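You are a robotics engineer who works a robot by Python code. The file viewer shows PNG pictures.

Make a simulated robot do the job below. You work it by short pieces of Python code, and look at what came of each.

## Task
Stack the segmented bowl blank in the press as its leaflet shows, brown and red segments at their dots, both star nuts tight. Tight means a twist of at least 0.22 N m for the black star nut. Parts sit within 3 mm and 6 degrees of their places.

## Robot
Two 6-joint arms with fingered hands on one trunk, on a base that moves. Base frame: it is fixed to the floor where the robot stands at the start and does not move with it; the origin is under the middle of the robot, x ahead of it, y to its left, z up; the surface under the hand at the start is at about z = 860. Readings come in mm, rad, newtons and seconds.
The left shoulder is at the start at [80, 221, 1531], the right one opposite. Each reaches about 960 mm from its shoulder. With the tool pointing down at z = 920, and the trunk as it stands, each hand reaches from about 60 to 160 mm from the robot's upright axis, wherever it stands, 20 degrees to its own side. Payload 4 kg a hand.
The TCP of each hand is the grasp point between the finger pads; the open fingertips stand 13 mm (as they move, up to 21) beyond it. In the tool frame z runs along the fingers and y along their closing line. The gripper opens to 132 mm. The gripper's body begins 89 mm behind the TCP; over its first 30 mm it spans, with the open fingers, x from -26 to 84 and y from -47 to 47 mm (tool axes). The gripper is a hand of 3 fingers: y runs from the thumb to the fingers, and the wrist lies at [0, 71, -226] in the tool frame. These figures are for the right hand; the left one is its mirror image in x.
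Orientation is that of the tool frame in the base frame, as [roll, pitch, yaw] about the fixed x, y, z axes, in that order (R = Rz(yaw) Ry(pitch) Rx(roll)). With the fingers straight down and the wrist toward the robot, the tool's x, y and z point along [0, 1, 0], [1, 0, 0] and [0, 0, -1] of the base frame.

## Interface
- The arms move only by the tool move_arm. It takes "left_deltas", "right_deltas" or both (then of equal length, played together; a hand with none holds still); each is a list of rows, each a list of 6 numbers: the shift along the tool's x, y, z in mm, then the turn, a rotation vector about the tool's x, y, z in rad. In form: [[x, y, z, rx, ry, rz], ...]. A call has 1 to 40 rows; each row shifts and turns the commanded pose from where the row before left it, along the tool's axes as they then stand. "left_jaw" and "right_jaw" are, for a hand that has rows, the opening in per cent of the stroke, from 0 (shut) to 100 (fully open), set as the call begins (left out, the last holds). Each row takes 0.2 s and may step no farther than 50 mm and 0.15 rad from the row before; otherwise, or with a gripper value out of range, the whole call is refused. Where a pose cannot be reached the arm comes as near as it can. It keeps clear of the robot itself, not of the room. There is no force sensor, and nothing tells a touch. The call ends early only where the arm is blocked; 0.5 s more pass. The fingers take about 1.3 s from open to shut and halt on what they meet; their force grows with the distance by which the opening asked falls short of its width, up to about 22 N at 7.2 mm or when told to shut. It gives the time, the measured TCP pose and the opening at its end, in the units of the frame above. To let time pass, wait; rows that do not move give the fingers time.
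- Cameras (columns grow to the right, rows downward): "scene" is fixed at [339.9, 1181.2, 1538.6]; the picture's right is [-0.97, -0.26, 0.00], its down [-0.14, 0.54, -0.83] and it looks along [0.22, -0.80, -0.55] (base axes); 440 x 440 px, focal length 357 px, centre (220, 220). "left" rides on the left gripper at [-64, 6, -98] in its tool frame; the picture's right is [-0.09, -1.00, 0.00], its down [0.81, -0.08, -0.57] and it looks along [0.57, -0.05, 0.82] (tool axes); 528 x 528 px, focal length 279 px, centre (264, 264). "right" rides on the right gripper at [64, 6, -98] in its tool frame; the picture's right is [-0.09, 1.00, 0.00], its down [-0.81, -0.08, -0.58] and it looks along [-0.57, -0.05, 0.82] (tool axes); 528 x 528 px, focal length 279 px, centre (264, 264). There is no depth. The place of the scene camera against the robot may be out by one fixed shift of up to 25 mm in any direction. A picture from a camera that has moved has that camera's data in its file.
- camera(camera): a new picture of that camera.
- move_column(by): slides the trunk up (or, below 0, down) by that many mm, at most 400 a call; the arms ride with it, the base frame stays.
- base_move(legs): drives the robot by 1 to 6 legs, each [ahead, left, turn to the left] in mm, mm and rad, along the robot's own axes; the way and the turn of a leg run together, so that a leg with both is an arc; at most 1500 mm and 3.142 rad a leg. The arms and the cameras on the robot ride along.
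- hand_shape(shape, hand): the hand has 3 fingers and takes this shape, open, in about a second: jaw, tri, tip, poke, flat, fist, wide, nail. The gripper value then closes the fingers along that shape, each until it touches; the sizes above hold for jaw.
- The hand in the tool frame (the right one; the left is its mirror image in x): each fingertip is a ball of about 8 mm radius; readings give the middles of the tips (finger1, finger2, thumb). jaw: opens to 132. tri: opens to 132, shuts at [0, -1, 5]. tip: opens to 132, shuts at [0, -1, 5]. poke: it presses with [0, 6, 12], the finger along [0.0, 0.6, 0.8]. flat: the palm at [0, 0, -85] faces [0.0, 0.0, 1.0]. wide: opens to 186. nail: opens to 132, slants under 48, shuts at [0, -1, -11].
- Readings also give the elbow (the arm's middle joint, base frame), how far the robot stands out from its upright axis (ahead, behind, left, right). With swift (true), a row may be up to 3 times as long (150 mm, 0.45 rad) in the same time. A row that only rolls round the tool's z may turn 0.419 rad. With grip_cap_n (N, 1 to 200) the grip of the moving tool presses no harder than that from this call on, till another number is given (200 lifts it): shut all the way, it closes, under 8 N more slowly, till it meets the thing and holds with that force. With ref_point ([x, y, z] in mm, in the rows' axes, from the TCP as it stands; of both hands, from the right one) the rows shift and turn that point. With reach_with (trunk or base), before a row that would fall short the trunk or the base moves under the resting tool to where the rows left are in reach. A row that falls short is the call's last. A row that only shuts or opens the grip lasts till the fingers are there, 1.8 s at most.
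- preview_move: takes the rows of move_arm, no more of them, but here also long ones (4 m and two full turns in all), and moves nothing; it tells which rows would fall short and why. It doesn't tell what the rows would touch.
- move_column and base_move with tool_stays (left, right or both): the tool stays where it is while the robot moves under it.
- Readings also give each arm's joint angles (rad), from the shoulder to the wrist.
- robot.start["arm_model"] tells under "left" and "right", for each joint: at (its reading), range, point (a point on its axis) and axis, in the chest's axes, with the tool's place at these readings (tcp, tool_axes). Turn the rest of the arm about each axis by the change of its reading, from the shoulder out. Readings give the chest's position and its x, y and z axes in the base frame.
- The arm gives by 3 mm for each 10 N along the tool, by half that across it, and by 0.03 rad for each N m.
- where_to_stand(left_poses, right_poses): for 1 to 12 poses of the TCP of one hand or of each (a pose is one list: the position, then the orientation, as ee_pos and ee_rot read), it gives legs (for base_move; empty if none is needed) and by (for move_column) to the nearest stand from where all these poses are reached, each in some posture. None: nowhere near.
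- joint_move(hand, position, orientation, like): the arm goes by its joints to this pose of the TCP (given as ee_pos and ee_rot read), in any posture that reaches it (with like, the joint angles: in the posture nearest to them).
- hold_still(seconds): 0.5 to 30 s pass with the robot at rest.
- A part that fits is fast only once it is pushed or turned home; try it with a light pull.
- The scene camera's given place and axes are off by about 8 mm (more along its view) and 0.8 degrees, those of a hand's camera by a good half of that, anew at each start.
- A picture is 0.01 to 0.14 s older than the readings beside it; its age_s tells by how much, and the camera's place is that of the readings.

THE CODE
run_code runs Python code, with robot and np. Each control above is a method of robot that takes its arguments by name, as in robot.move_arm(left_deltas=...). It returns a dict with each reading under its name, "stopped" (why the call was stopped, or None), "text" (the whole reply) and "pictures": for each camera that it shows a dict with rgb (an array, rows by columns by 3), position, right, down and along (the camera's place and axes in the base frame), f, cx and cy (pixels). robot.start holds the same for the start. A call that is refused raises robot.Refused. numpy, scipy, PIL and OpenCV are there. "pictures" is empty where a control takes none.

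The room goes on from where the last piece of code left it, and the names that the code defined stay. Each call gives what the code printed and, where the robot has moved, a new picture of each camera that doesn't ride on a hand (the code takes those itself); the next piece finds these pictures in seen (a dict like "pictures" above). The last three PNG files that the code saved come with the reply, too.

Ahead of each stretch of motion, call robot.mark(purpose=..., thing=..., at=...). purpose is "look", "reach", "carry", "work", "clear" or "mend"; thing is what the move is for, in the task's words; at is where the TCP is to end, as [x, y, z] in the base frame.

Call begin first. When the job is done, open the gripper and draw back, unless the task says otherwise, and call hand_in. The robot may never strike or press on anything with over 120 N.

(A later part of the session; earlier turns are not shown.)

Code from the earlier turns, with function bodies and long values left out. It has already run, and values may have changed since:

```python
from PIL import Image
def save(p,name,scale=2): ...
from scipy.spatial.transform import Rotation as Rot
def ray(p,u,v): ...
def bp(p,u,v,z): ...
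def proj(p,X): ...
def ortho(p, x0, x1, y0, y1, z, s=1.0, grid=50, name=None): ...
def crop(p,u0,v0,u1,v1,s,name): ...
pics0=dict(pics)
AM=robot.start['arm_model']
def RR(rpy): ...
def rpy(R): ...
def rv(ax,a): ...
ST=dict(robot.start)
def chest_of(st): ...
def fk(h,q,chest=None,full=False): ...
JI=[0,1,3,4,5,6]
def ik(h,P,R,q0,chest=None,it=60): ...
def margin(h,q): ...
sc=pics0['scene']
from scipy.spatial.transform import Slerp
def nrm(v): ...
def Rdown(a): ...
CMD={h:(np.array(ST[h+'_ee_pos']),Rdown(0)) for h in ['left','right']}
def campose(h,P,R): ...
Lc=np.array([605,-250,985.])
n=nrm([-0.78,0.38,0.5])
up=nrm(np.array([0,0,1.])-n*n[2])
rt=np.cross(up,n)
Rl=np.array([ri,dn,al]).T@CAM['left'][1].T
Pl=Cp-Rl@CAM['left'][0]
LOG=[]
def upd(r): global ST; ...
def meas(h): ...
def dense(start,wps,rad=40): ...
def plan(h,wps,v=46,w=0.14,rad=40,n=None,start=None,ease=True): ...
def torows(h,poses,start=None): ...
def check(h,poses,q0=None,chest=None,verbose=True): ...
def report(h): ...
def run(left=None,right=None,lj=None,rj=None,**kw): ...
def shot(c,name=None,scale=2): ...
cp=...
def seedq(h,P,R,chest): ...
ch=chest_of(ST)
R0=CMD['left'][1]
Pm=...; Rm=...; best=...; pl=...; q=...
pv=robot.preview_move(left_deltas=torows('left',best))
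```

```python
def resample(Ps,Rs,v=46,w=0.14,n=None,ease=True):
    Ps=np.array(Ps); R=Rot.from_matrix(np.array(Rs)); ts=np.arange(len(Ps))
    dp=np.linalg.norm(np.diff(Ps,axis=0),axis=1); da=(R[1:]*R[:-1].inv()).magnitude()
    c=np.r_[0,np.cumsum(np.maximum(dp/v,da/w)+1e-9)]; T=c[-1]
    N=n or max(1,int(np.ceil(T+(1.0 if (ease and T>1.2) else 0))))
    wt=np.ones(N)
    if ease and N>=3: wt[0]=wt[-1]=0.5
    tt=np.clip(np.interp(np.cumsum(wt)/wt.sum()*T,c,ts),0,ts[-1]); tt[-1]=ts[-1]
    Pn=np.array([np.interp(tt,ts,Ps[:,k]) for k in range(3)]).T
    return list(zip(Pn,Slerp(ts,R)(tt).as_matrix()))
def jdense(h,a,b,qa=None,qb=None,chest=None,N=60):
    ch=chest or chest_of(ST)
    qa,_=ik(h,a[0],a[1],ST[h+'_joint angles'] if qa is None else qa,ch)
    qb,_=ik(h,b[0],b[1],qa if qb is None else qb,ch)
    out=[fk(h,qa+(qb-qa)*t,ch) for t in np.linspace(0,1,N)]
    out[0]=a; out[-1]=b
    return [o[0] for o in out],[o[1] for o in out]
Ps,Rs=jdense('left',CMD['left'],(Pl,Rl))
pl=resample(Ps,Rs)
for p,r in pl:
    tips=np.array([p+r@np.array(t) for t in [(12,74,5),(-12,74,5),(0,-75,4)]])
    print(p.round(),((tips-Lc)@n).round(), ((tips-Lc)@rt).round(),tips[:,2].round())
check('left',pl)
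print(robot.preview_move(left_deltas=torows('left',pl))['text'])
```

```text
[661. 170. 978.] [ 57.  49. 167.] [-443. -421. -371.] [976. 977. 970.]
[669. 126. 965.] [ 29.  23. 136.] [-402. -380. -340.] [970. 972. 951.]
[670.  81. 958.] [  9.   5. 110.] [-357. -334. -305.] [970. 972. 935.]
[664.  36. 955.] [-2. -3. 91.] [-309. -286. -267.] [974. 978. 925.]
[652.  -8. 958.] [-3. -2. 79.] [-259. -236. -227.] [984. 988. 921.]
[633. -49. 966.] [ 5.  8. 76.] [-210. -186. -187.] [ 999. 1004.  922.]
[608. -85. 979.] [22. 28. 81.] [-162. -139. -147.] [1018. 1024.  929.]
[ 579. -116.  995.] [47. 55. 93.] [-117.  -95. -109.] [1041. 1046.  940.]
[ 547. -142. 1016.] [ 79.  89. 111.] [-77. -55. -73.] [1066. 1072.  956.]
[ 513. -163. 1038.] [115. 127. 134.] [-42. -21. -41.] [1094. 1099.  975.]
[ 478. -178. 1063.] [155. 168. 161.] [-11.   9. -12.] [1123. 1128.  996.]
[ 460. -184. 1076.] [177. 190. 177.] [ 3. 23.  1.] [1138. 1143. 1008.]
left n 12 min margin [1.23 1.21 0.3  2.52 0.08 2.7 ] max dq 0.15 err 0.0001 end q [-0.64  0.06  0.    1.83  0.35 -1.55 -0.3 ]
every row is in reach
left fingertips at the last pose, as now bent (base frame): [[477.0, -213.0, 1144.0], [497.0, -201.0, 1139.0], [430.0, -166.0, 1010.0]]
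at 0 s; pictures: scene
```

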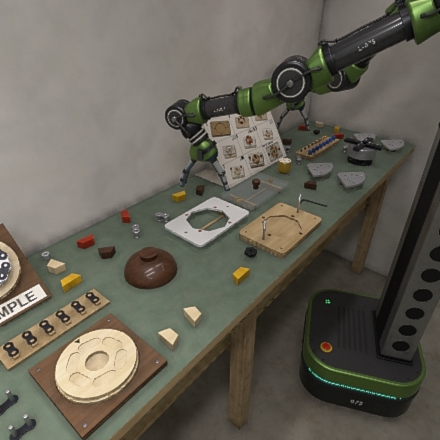

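```python
def ikpos(h,P,q,ch):
    q=np.array(q,float)
    for k in range(30):
        p,r,pts,axs=fk(h,q,ch,True); e=P-p
        if np.linalg.norm(e)<0.02: break
        J=np.array([np.cross(axs[i],p-pts[i]) for i in (0,1,3)]).T
        dq=np.linalg.solve(J.T@J+100*np.eye(3),J.T@e); m=np.abs(dq).max()
        if m>0.3: dq*=0.3/m
        q[[0,1,3]]+=dq
    return q,r
def wdense(h,a,b,via=(),qa=None,qb=None,chest=None,N=60,rad=80):
    ch=chest or chest_of(ST)
    qa,_=ik(h,a[0],a[1],ST[h+'_joint angles'] if qa is None else qa,ch)
    qb,_=ik(h,b[0],b[1],qa if qb is None else qb,ch)
    ts,P,sl=dense(a,[(np.array(v,float),a[1]) for v in via]+[b],rad)
    c=np.r_[0,np.cumsum(np.linalg.norm(np.diff(P,axis=0),axis=1)+1e-9)]; c/=c[-1]
    Ps=[];Rs=[];q=qa.copy()
    for t in np.linspace(0,1,N):
        p=np.array([np.interp(t,c,P[:,k]) for k in range(3)])
        q[4:]=qa[4:]+(qb[4:]-qa[4:])*t
        q,r=ikpos(h,p,q,ch); Ps.append(p); Rs.append(r)
    Rs[0]=a[1]; Rs[-1]=b[1]
    return Ps,Rs
Ps,Rs=wdense('left',CMD['left'],(Pl,Rl),via=[(540,20,1060)])
pl=resample(Ps,Rs)
ok=True
for p,r in pl:
    tips=np.array([p+r@np.array(t) for t in [(12,74,5),(-12,74,5),(0,-75,4)]])
    print(p.round(),((tips-Lc)@n).round(), ((tips-Lc)@rt).round(),tips[:,2].round())
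    if ((tips-Lc)@n).min()<50 or tips[:,2].min()<965: ok=False
check('left',pl)
pv=robot.preview_move(left_deltas=torows('left',pl)); print(pv['text'])
if ok and 'would fall short' not in pv['text']:
    robot.mark(purpose='look',thing='leaflet',at=[float(x) for x in Pl])
    run(left=pl)
    p=shot('left'); Image.fromarray(p['rgb']).rotate(-90).resize((1584,1584),Image.LANCZOS).save('l.png')
```

```text
[643. 173. 993.] [ 76.  68. 194.] [-438. -416. -366.] [984. 984. 993.]
[ 619.  137. 1009.] [ 85.  78. 211.] [-391. -368. -327.] [ 994.  996. 1014.]
[ 595.  101. 1024.] [ 95.  90. 227.] [-343. -321. -289.] [1006. 1009. 1032.]
[ 571.   65. 1040.] [105. 102. 241.] [-296. -273. -251.] [1019. 1024. 1049.]
[ 549.   27. 1052.] [113. 111. 251.] [-247. -224. -212.] [1031. 1037. 1062.]
[ 529.  -13. 1061.] [116. 117. 256.] [-197. -174. -172.] [1041. 1047. 1069.]
[ 511.  -55. 1066.] [117. 119. 256.] [-146. -123. -132.] [1048. 1056. 1072.]
[ 494.  -97. 1069.] [116. 120. 253.] [-95. -72. -91.] [1055. 1063. 1071.]
[ 477. -140. 1073.] [115. 122. 249.] [-44. -22. -50.] [1062. 1071. 1071.]
[ 462. -177. 1076.] [116. 125. 244.] [  1.  22. -14.] [1070. 1080. 1068.]
[ 462. -178. 1076.] [121. 131. 238.] [  2.  23. -13.] [1080. 1090. 1058.]
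[ 462. -179. 1076.] [127. 138. 230.] [  3.  24. -11.] [1091. 1100. 1048.]
[ 461. -180. 1076.] [135. 147. 221.] [ 3. 24. -9.] [1101. 1110. 1039.]
[ 461. -181. 1076.] [143. 156. 212.] [ 4. 24. -7.] [1110. 1119. 1030.]
[ 461. -182. 1076.] [152. 165. 202.] [ 4. 24. -5.] [1119. 1127. 1023.]
[ 460. -183. 1076.] [162. 175. 192.] [ 4. 23. -3.] [1127. 1134. 1016.]
[ 460. -184. 1076.] [172. 185. 182.] [ 3. 23. -0.] [1134. 1140. 1010.]
[ 460. -184. 1076.] [177. 190. 177.] [ 3. 23.  1.] [1138. 1143. 1008.]
left n 18 min margin [ 1.23  1.2   0.28  2.36 -0.53  2.7 ] max dq 0.23 err 0.0001 end q [-0.64  0.06  0.    1.83  0.35 -1.55 -0.3 ]
left hand would fall short: row 2, 3, 4, 5, 6, 11, 12, 13, 14, 15, 16, 17, 18 (row 2: joint 3 at its end (1 is at the shoulder); short by 35.0 mm and 0.07 rad; another posture of the arm reaches the last pose; with reach_with the robot looks for a place from which the rows are in reach)
left fingertips at the last pose, as now bent (base frame): [[476.0, -212.0, 1144.0], [497.0, -200.0, 1139.0], [430.0, -166.0, 1010.0]]
at 0 s; pictures: scene
```

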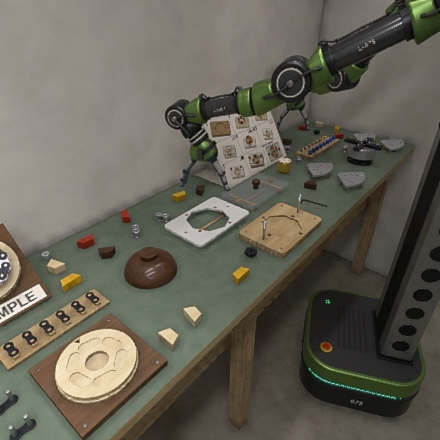

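```python
from scipy.optimize import least_squares
from scipy.interpolate import CubicSpline
def fkv(h,Q,ch):
    m=AM[h]; N=len(Q); R=np.tile(np.eye(3),(N,1,1)); t=np.zeros((N,3)); pts=[]
    for i in range(7):
        p=np.array(m['point'][i]); pts.append(R@p+t)
        if i==2: continue
        a=nrm(m['axis'][i]); K=np.array([[0,-a[2],a[1]],[a[2],0,-a[0]],[-a[1],a[0],0]]); th=(Q[:,i]-m['at'][i])[:,None,None]
        Ri=np.eye(3)+np.sin(th)*K+(1-np.cos(th))*(K@K)
        t=t+np.einsum('nij,nj->ni',R,p-Ri@p); R=R@Ri
    P=R@np.array(m['tcp'])+t; Rt=R@TA[h]
    cp,cR=ch
    return P@cR.T+cp,cR@Rt,np.stack(pts,1)@cR.T+cp
TA={h:Rot.from_matrix(np.array(AM[h]['tool_axes']).T).as_matrix() for h in AM if h in('left','right')}
TAz=np.radians(-25.3); TF=np.array([np.cos(TAz),np.sin(TAz),0]); TL=np.array([-np.sin(TAz),np.cos(TAz),0])
def sd_cyl(X,c,r,top):
    d=np.hypot(X[...,0]-c[0],X[...,1]-c[1])-r; e=X[...,2]-top
    return np.hypot(np.maximum(d,0),np.maximum(e,0))+np.minimum(np.maximum(d,e),0)
def sd_box(X,c,A,hs):
    q=np.abs((X-c)@A)-hs
    return np.linalg.norm(np.maximum(q,0),axis=-1)+np.minimum(q.max(-1),0)
LEAF=(Lc.copy(),np.array([rt,up,n]).T,np.array([215,152,4.]))
OBS={'leaf':lambda X:sd_box(X,*LEAF)-12,
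     'leafback':lambda X:sd_box(X,np.array([680,-285,960.]),np.array([TF,TL,[0,0,1]]).T,np.array([45,212,100.]))-10,
     'wall':lambda X:(np.array([1009,295,0])-X)@TF-15,
     'wall2':lambda X:(X-np.array([-151,-680,0]))@TL+60,
     'rod1':lambda X:sd_cyl(X,(445,275),12,985),'rod2':lambda X:sd_cyl(X,(355,90),12,985),
     'bowl':lambda X:sd_cyl(X,(720,510),85,940),'knob':lambda X:sd_cyl(X,(535,-45),20,930),
     'glue':lambda X:sd_cyl(X,(440,-240),35,930),'chuck':lambda X:sd_cyl(X,(110,-420),110,990),
     'sample':lambda X:sd_box(X,np.array([1100,740,950.]),np.array([TF,TL,[0,0,1]]).T,np.array([110,130,130.]))}
def handpts(h,w):
    s=1 if h=='right' else -1; a=w/2+8
    return np.array([(12,a,5,9),(-12,a,5,9),(0,-a,4,9),(14,a*0.6+22,-45,16),(-14,a*0.6+22,-45,16),(0,-a*0.6-22,-45,16),(0,0,-112,48),(s*64,6,-105,26),(0,30,-170,45),(0,71,-226,55)],float)
def clear(h,P,R,pts,w,extra=None,floor=895,skip=()):
    H=handpts(h,w)
    if extra is not None: H=np.vstack([H,extra])
    X=P[:,None,:]+np.einsum('nij,kj->nki',R,H[:,:3]); r=H[:,3]
    if pts is not None:
        X=np.concatenate([X,pts[:,3:4],(pts[:,3:4]+pts[:,5:6])/2],1); r=np.r_[r,70,50]
    D={k:f(X)-r for k,f in OBS.items() if k not in skip}; D['floor']=X[...,2]-r-floor
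    return D
def optpath(h,a,b,qa=None,qb=None,chest=None,w=60,extra=None,floor=895,N=12,up0=0,up1=0,skip=(),gap=12,tilt=0.0,verbose=True):
    ch=chest or chest_of(ST)
    qa,_=ik(h,a[0],a[1],ST[h+'_joint angles'] if qa is None else qa,ch)
    qb,_=ik(h,b[0],b[1],qa if qb is None else qb,ch)
    rg=np.array(AM[h]['range'])[JI]
    Q0=qa+np.linspace(0,1,N+1)[:,None]*(qb-qa)
    m0=np.minimum(0.08,np.minimum(margin(h,qa),margin(h,qb)))
    L=np.linalg.norm(b[0]-a[0])/N
    def res(x):
        Q=Q0.copy(); Q[1:-1,JI]=x.reshape(-1,6)
        Qd=np.empty((2*N+1,7)); Qd[::2]=Q; Qd[1::2]=(Q[1:]+Q[:-1])/2
        Pd,Rd,pts=fkv(h,Qd,ch); P=Pd[::2]; R=Rd[::2]
        dP=np.diff(P,axis=0)/46; dR=np.diff(R,axis=0).reshape(N,9)/0.14/1.414
        dq=np.diff(Q,axis=0)[:,JI]/0.45
        ext=[]
        if up0: ext.append(2*(dP[0]-np.array([0,0,min(up0,L*0.8)/46]))*np.array([1,1,0.5]))
        if up1: ext.append(2*(dP[-1]+np.array([0,0,min(up1,L*0.8)/46]))*np.array([1,1,0.5]))
        lim=np.maximum(0,m0-np.minimum(Q[1:-1][:,JI]-rg[:,0],rg[:,1]-Q[1:-1][:,JI]))*150
        D=clear(h,Pd[1:-1],Rd[1:-1],pts[1:-1],w,extra,floor,skip)
        ob=np.maximum(0,gap-np.min(np.stack(list(D.values())),0))*0.5
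        return np.concatenate([dP.ravel(),dR.ravel()*0.8,dq.ravel(),np.diff(dP,axis=0).ravel()*1.2,np.diff(dR,axis=0).ravel()*0.8,lim.ravel(),ob.ravel(),(R[:,:2,2]*(0.5+tilt)).ravel()]+ext)
    s=least_squares(res,Q0[1:-1][:,JI].ravel(),max_nfev=40,xtol=1e-4,ftol=1e-4)
    Q=Q0.copy(); Q[1:-1,JI]=s.x.reshape(-1,6)
    Qd=CubicSpline(np.arange(N+1),Q)(np.linspace(0,N,8*N+1))
    P,R,pts=fkv(h,Qd,ch); P[0],R[0]=a; P[-1],R[-1]=b
    if verbose:
        D=clear(h,P,R,pts,w,extra,floor,skip)
        print(h,'clear',{k:round(v.min()) for k,v in D.items() if v.min()<40},'margin',np.min([margin(h,q) for q in Qd],0).round(2),'tilt',np.degrees(np.arccos(-R[:,2,2].max())).round(),'zmax',P[:,2].max().round())
    return list(P),list(R)
import time; t0=time.time()
Ps,Rs=optpath('left',CMD['left'],(Pl,Rl),w=132,gap=25,floor=915); print(time.time()-t0)
pl=resample(Ps,Rs)
for p,r in pl: print(p.round(),np.degrees(rpy(r)).round())
check('left',pl)
pv=robot.preview_move(left_deltas=torows('left',pl)); print(pv['text'])
```

```text
left clear {'leaf': 25, 'leafback': 36, 'knob': 25, 'floor': 28} margin [1.23 1.18 0.23 2.52 0.06 2.7 ] tilt 66.0 zmax 1076.0
2.38415265083313
[661. 171. 980.] [177.   1.  88.]
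[671. 130. 973.] [172.   4.  84.]
[676.  91. 973.] [166.   7.  79.]
[676.  59. 979.] [162.  11.  74.]
[672.  35. 988.] [158.  15.  68.]
[656.  17. 999.] [151.  17.  63.]
[ 635.   -6. 1011.] [143.  17.  59.]
[ 616.  -41. 1018.] [136.  16.  56.]
[ 599.  -80. 1021.] [130.  14.  52.]
[ 579. -118. 1024.] [126.  13.  47.]
[ 551. -148. 1035.] [123.  12.  42.]
[ 516. -166. 1051.] [120.  12.  37.]
[ 479. -179. 1068.] [117.  12.  33.]
[ 460. -184. 1076.] [115.  12.  30.]
left n 14 min margin [1.23 1.21 0.3  2.52 0.07 2.7 ] max dq 0.23 err 0.0001 end q [-0.64  0.06  0.    1.83  0.35 -1.55 -0.3 ]
every row is in reach
left fingertips at the last pose, as now bent (base frame): [[477.0, -213.0, 1144.0], [497.0, -201.0, 1139.0], [431.0, -166.0, 1010.0]]
at 0 s; pictures: scene
```

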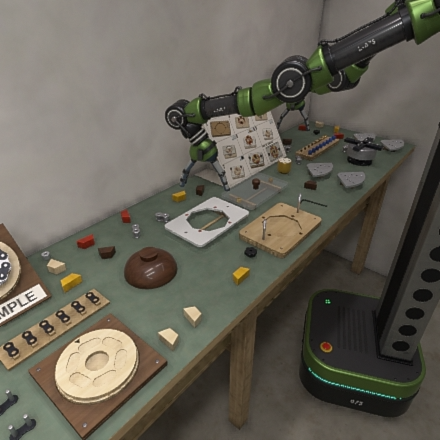

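```python
for h in ['left','right']:
    P,R=meas(h); T=np.array([P+R@np.array(t) for t in ST[h+'_fingertips']]); print(h,proj(sc,T)[0].round(1))
for z in (870,880):
    print(bp(pics0['left'],373,117,z),bp(sc,227.7,206.5,z),bp(pics0['left'],232,315,z),bp(sc,185.9,232.3,z))
OBS['leaf']=lambda X:sd_box(X,*LEAF)-35
Ps,Rs=optpath('left',CMD['left'],(Pl,Rl),w=132,gap=25,floor=915)
pl=resample(Ps,Rs)
for p,r in pl: print(p.round(),np.degrees(rpy(r)).round())
check('left',pl)
pv=robot.preview_move(left_deltas=torows('left',pl)); print(pv['text'])
crop(sc,170,150,250,200,14,'c.png')
```

```text
left [[186.2 181.8]
 [183.9 185. ]
 [228.2 188.6]]
right [[277.9 126.5]
 [278.4 124.9]
 [308.3 128. ]]
[584.50216566 148.15156236 870.        ] [597.64905615 121.88835025 870.        ] [675.04625983 346.72024353 870.        ] [688.72175074 310.60643546 870.        ]
[588.12518419 147.16229721 880.        ] [593.79399997 137.73207819 880.        ] [674.41438672 336.39974337 880.        ] [683.50455435 323.62757762 880.        ]
left clear {'leaf': 29, 'knob': 26, 'floor': 40} margin [1.23 1.09 0.11 2.4  0.06 2.41] tilt 70.0 zmax 1076.0
[656. 178. 991.] [-180.    1.   86.]
[ 658.  154. 1001.] [-180.    2.   79.]
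[ 663.  131. 1007.] [178.   6.  72.]
[ 668.  111. 1009.] [175.  10.  66.]
[ 673.   93. 1008.] [171.  15.  61.]
[ 676.   77. 1007.] [165.  19.  56.]
[ 672.   64. 1008.] [157.  21.  52.]
[ 658.   50. 1013.] [149.  22.  49.]
[ 643.   33. 1019.] [140.  21.  45.]
[ 630.   10. 1024.] [132.  21.  43.]
[ 616.  -19. 1027.] [124.  19.  40.]
[ 598.  -57. 1029.] [117.  17.  38.]
[ 575.  -94. 1032.] [112.  14.  37.]
[ 545. -126. 1039.] [110.  12.  37.]
[ 512. -152. 1051.] [111.  11.  35.]
[ 477. -174. 1068.] [113.  11.  32.]
[ 460. -184. 1076.] [115.  12.  30.]
left n 17 min margin [1.23 1.13 0.2  2.4  0.03 2.41] max dq 0.28 err 0.0001 end q [-0.64  0.06  0.    1.83  0.35 -1.55 -0.3 ]
every row is in reach
left fingertips at the last pose, as now bent (base frame): [[476.0, -212.0, 1144.0], [497.0, -201.0, 1139.0], [430.0, -166.0, 1010.0]]
at 0 s; pictures: scene, c.png
```

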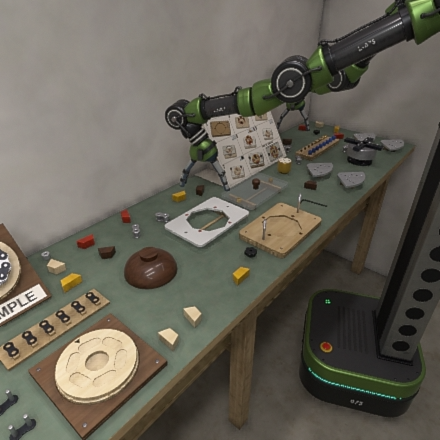

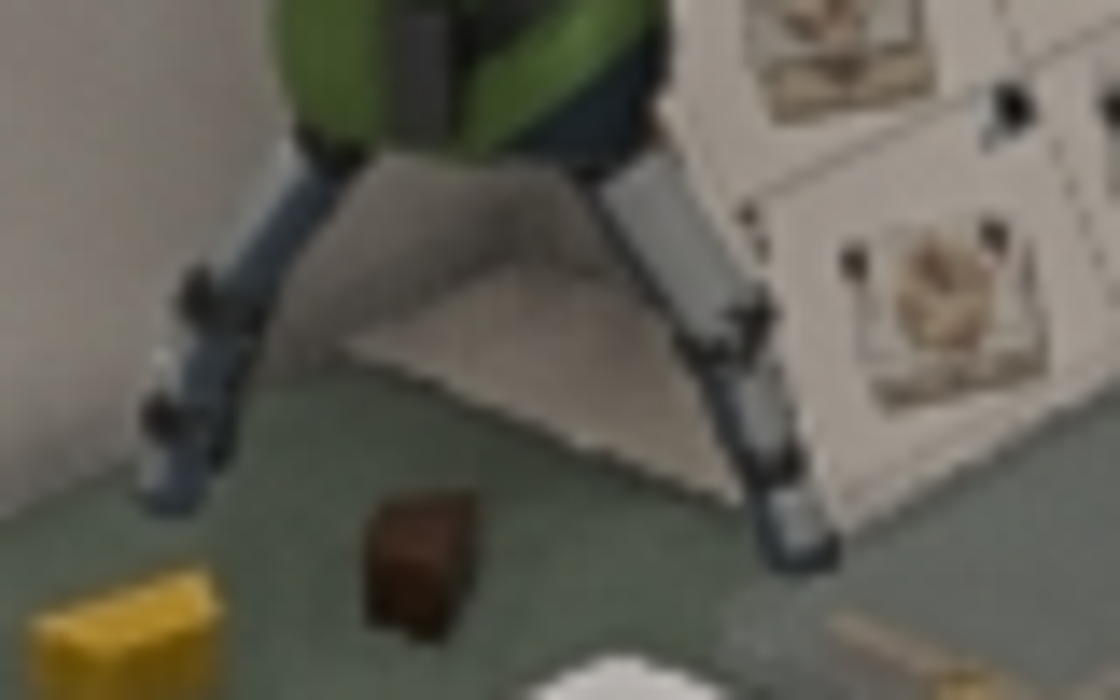

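```python
robot.mark(purpose='look',thing='leaflet',at=[float(x) for x in Pl])
run(left=pl)
p=shot('left'); Image.fromarray(p['rgb']).rotate(-90).resize((1584,1584),Image.LANCZOS).save('l.png')
print(ST['text'])
```

```text
left t 4.7 pos [ 456.7 -182.7 1078.4] err [-3.1  1.4  2.1] rot err deg [-0.17 -0.05  0.22] w 131.8 stopped None
picture 3 left
t: 4.7
left_ee_pos: [456.7, -182.7, 1078.4]
left_ee_rot: [1.999, 0.209, 0.534]
left_gripper_width: 131.8
left_shape: jaw
left_fingertips: [[-12.1, 73.8, 5.0], [11.8, 73.4, 4.9], [1.0, -75.0, 3.8]]
left_joint angles: [-0.642, 0.045, 0.0, 1.857, 0.346, -1.552, -0.295]
left_elbow: [124.4, 188.8, 1158.5]
right_ee_pos: [441.9, -594.8, 942.1]
right_ee_rot: [-3.139, -0.002, 1.57]
right_gripper_width: 132.1
right_shape: jaw
right_fingertips: [[12.4, 73.4, 5.0], [-11.5, 74.0, 4.8], [0.0, -75.3, 3.7]]
right_joint angles: [0.712, 0.559, 0.0, 0.937, -0.483, -2.014, -0.805]
right_elbow: [255.1, -372.3, 1234.8]
left joints allow a turn about the tool's z of: [2.443, -3.491]
trunk travel left (down, up): [-784.0, 56.0]
robot x, y, heading: [-0.7, -5.2, -0.001]
stands out: [580.0, 290.0, 319.0, 651.0]
chest position: [4.0, -3.2, 1531.4]
chest axes: [[1.0, 0.0, -0.0022], [0.0, 1.0, 0.0015], [0.0022, -0.0015, 1.0]]
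at 5 s; pictures: scene, l.png
```

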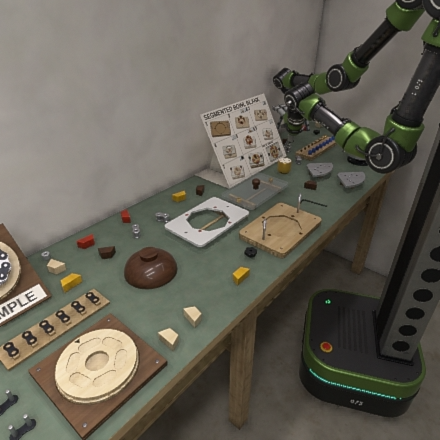

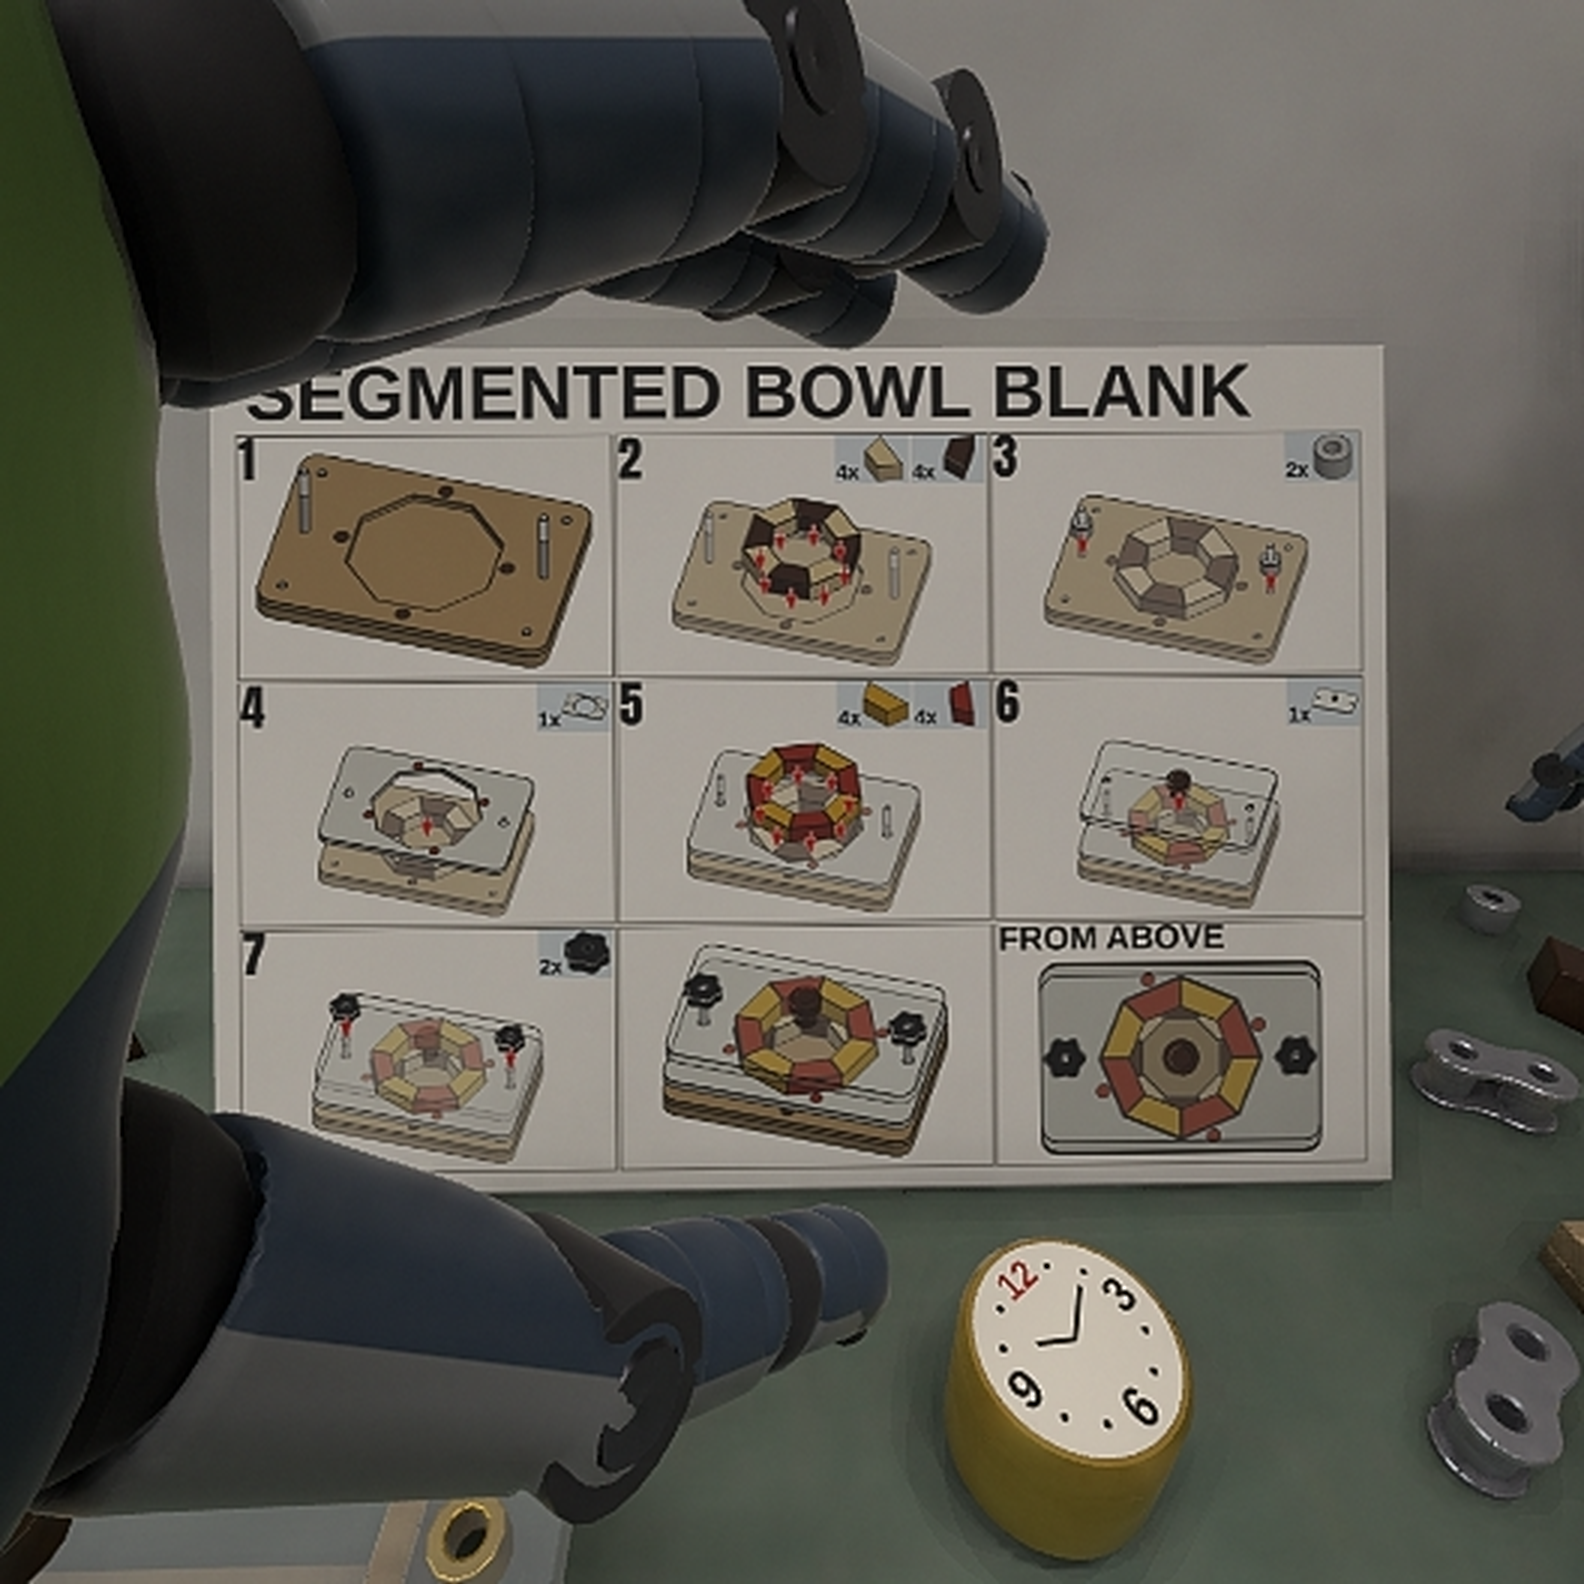

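```python
im=Image.fromarray(LOG[3]['rgb']).rotate(-90)
im.crop((75,140,335,310)).resize((260*6,170*6),Image.LANCZOS).save('a.png')
im.crop((200,220,465,395)).resize((265*6,175*6),Image.LANCZOS).save('b.png')
p=shot('right'); crop(p,220,70,450,240,6,'c.png')
```

```text
picture 4 right
at 5 s; pictures: a.png, b.png, c.png
```

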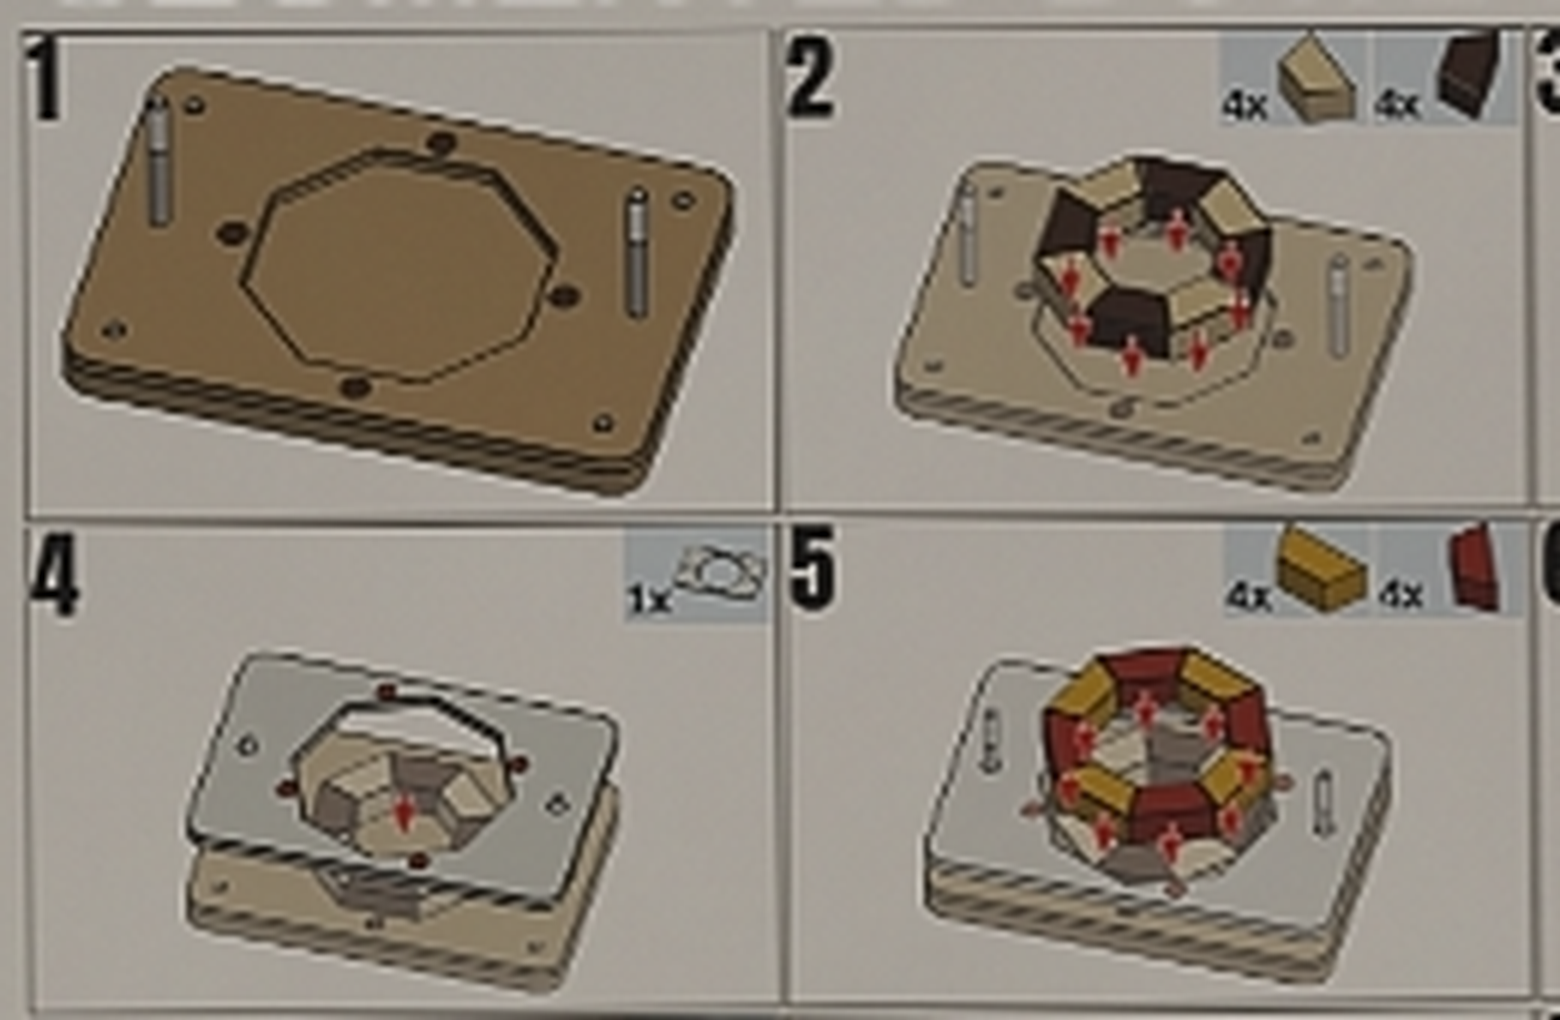

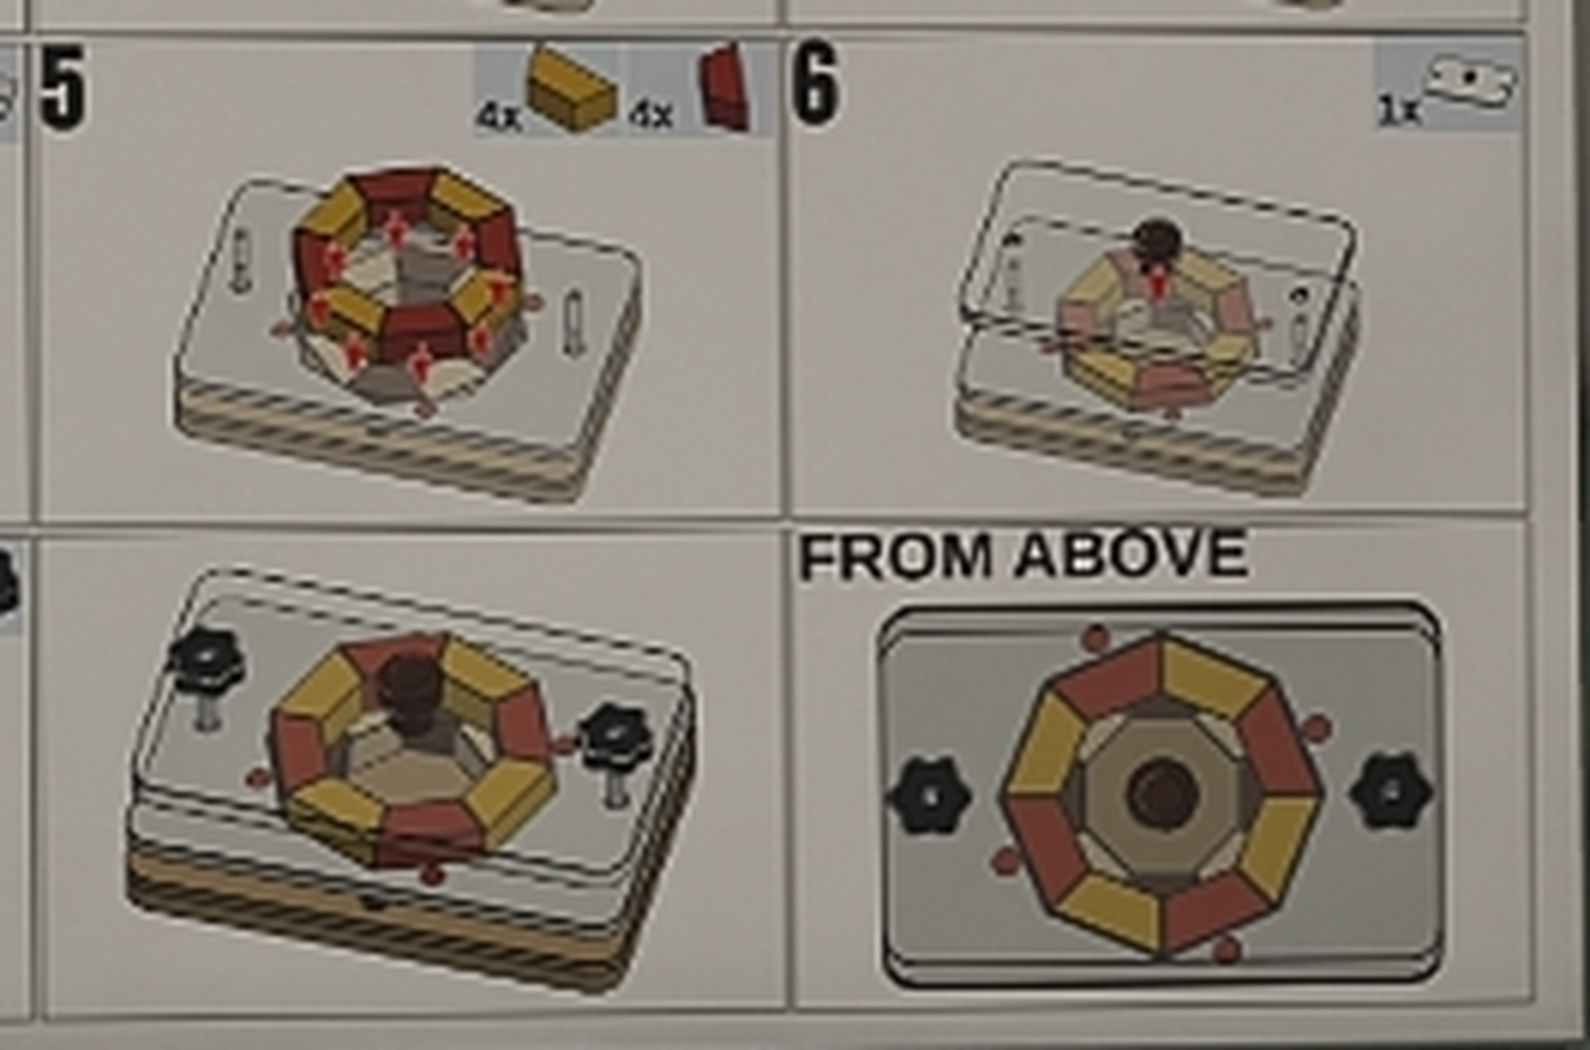

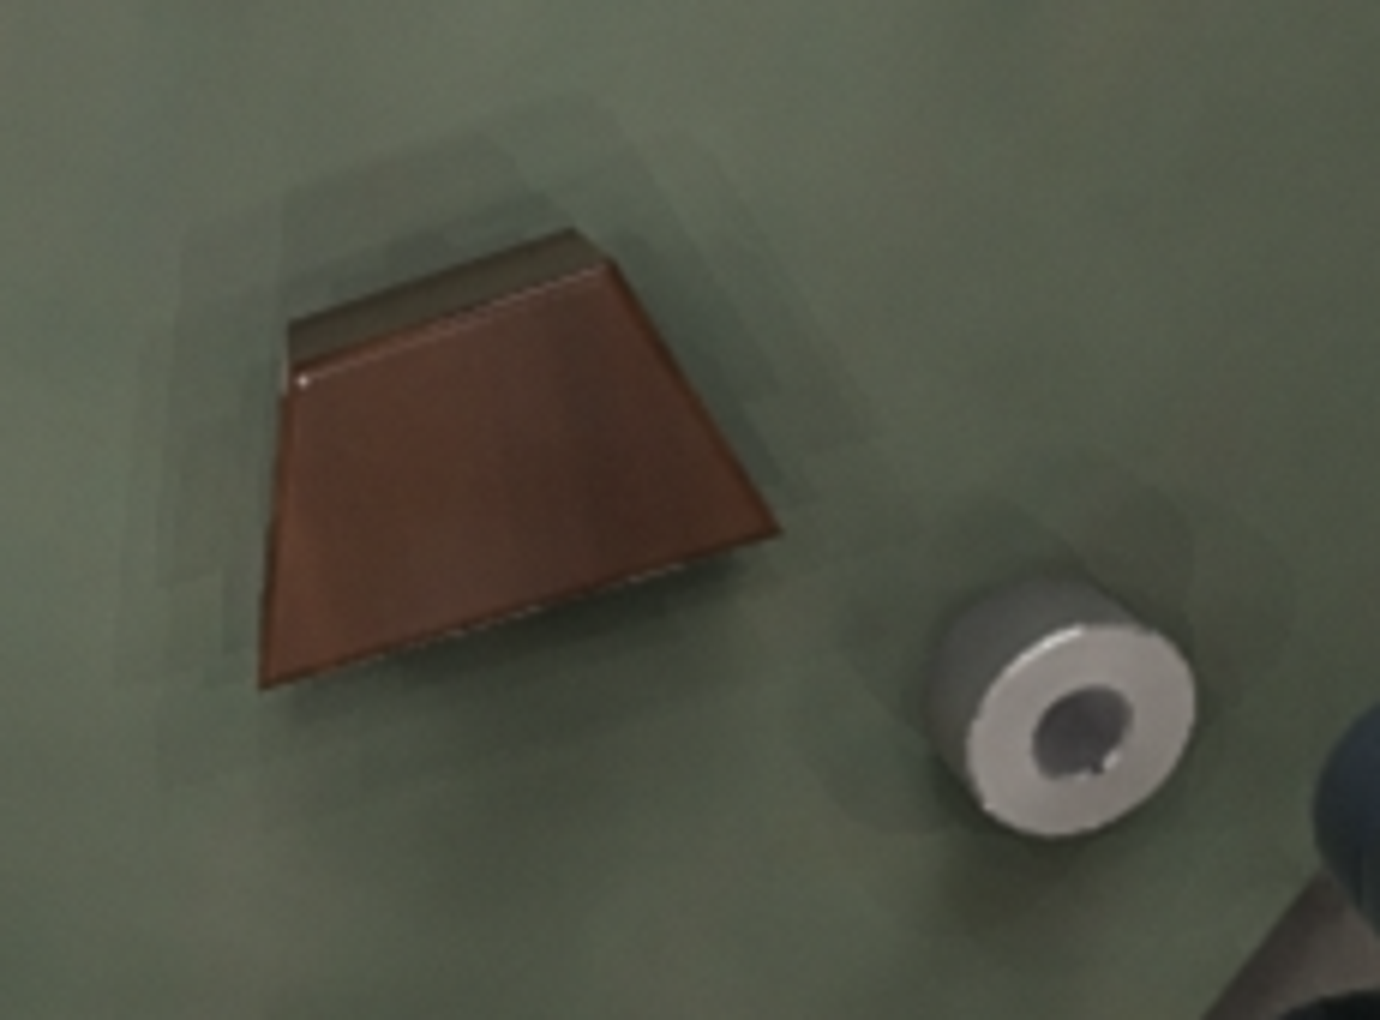

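```python
np.set_printoptions(suppress=True,linewidth=160,precision=3)
for p in LOG[1:]:
    h=p['cam']; s=p['st']; R=RR(s[h+'_ee_rot']); P=np.array(s[h+'_ee_pos'])
    print(h,R.T@(p['position']-P),(R.T@np.array([p['right'],p['down'],p['along']]).T).T.ravel())
p=LOG[4]
c=lambda x,y:(220+x/6,70+y/6)
bot=[bp(p,*c(*uv),860) for uv in [(289,322),(573,229)]]; print('bottom',bot,np.linalg.norm(bot[0]-bot[1]))
for z in (878,880,882,884):
    T=[bp(p,*c(*uv),z) for uv in [(260,688),(782,530),(607,257),(287,375)]]
    print(z,np.array(T)[:,:2].ravel(),[round(np.linalg.norm(T[i]-T[(i+1)%4]),1) for i in range(4)])
for z in (874,878):
    print('spacer',bp(p,*c(1081,731),z),np.linalg.norm(bp(p,*c(966,745),z)-bp(p,*c(1196,710),z)),np.linalg.norm(bp(p,*c(1032,740),z)-bp(p,*c(1131,720),z)))
sc2=shot('scene')
crop(sc2,200,180,440,440,5,'c.png')
ortho(sc2,-500,700,-600,700,10,0.8,100,'o.png')
ortho(sc2,-500,700,-600,700,250,0.8,100,'o2.png')
```

```text
left [-63.015   6.173 -97.612] [-0.091 -0.996  0.001  0.815 -0.075 -0.575  0.573 -0.052  0.818]
right [ 64.702   6.494 -98.388] [-0.093  0.996 -0.001 -0.814 -0.077 -0.575 -0.573 -0.052  0.818]
left [-63.694   5.869 -98.133] [-0.092 -0.996 -0.001  0.815 -0.075 -0.575  0.572 -0.054  0.818]
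right [ 64.603   6.593 -98.488] [-0.093  0.996 -0.    -0.815 -0.076 -0.574 -0.572 -0.053  0.818]
bottom [array([ 448.295, -556.751,  860.   ]), array([ 475.733, -551.346,  860.   ])] 27.964887927306883
878 [ 442.701 -586.414  492.807 -575.966  475.981 -551.656  447.804 -558.36 ] [np.float64(51.2), np.float64(29.6), np.float64(29.0), np.float64(28.5)]
880 [ 442.776 -585.725  492.266 -575.406  475.647 -551.395  447.816 -558.016] [np.float64(50.6), np.float64(29.2), np.float64(28.6), np.float64(28.2)]
882 [ 442.851 -585.037  491.725 -574.846  475.313 -551.134  447.828 -557.673] [np.float64(49.9), np.float64(28.8), np.float64(28.3), np.float64(27.8)]
884 [ 442.926 -584.348  491.184 -574.286  474.979 -550.872  447.84  -557.329] [np.float64(49.3), np.float64(28.5), np.float64(27.9), np.float64(27.5)]
spacer [ 526.082 -600.109  874.   ] 22.836203152114926 9.793650733388384
spacer [ 524.228 -598.436  878.   ] 22.288243868320883 9.558650115910504
picture 5 scene
at 5 s; pictures: c.png, o.png, o2.png
```

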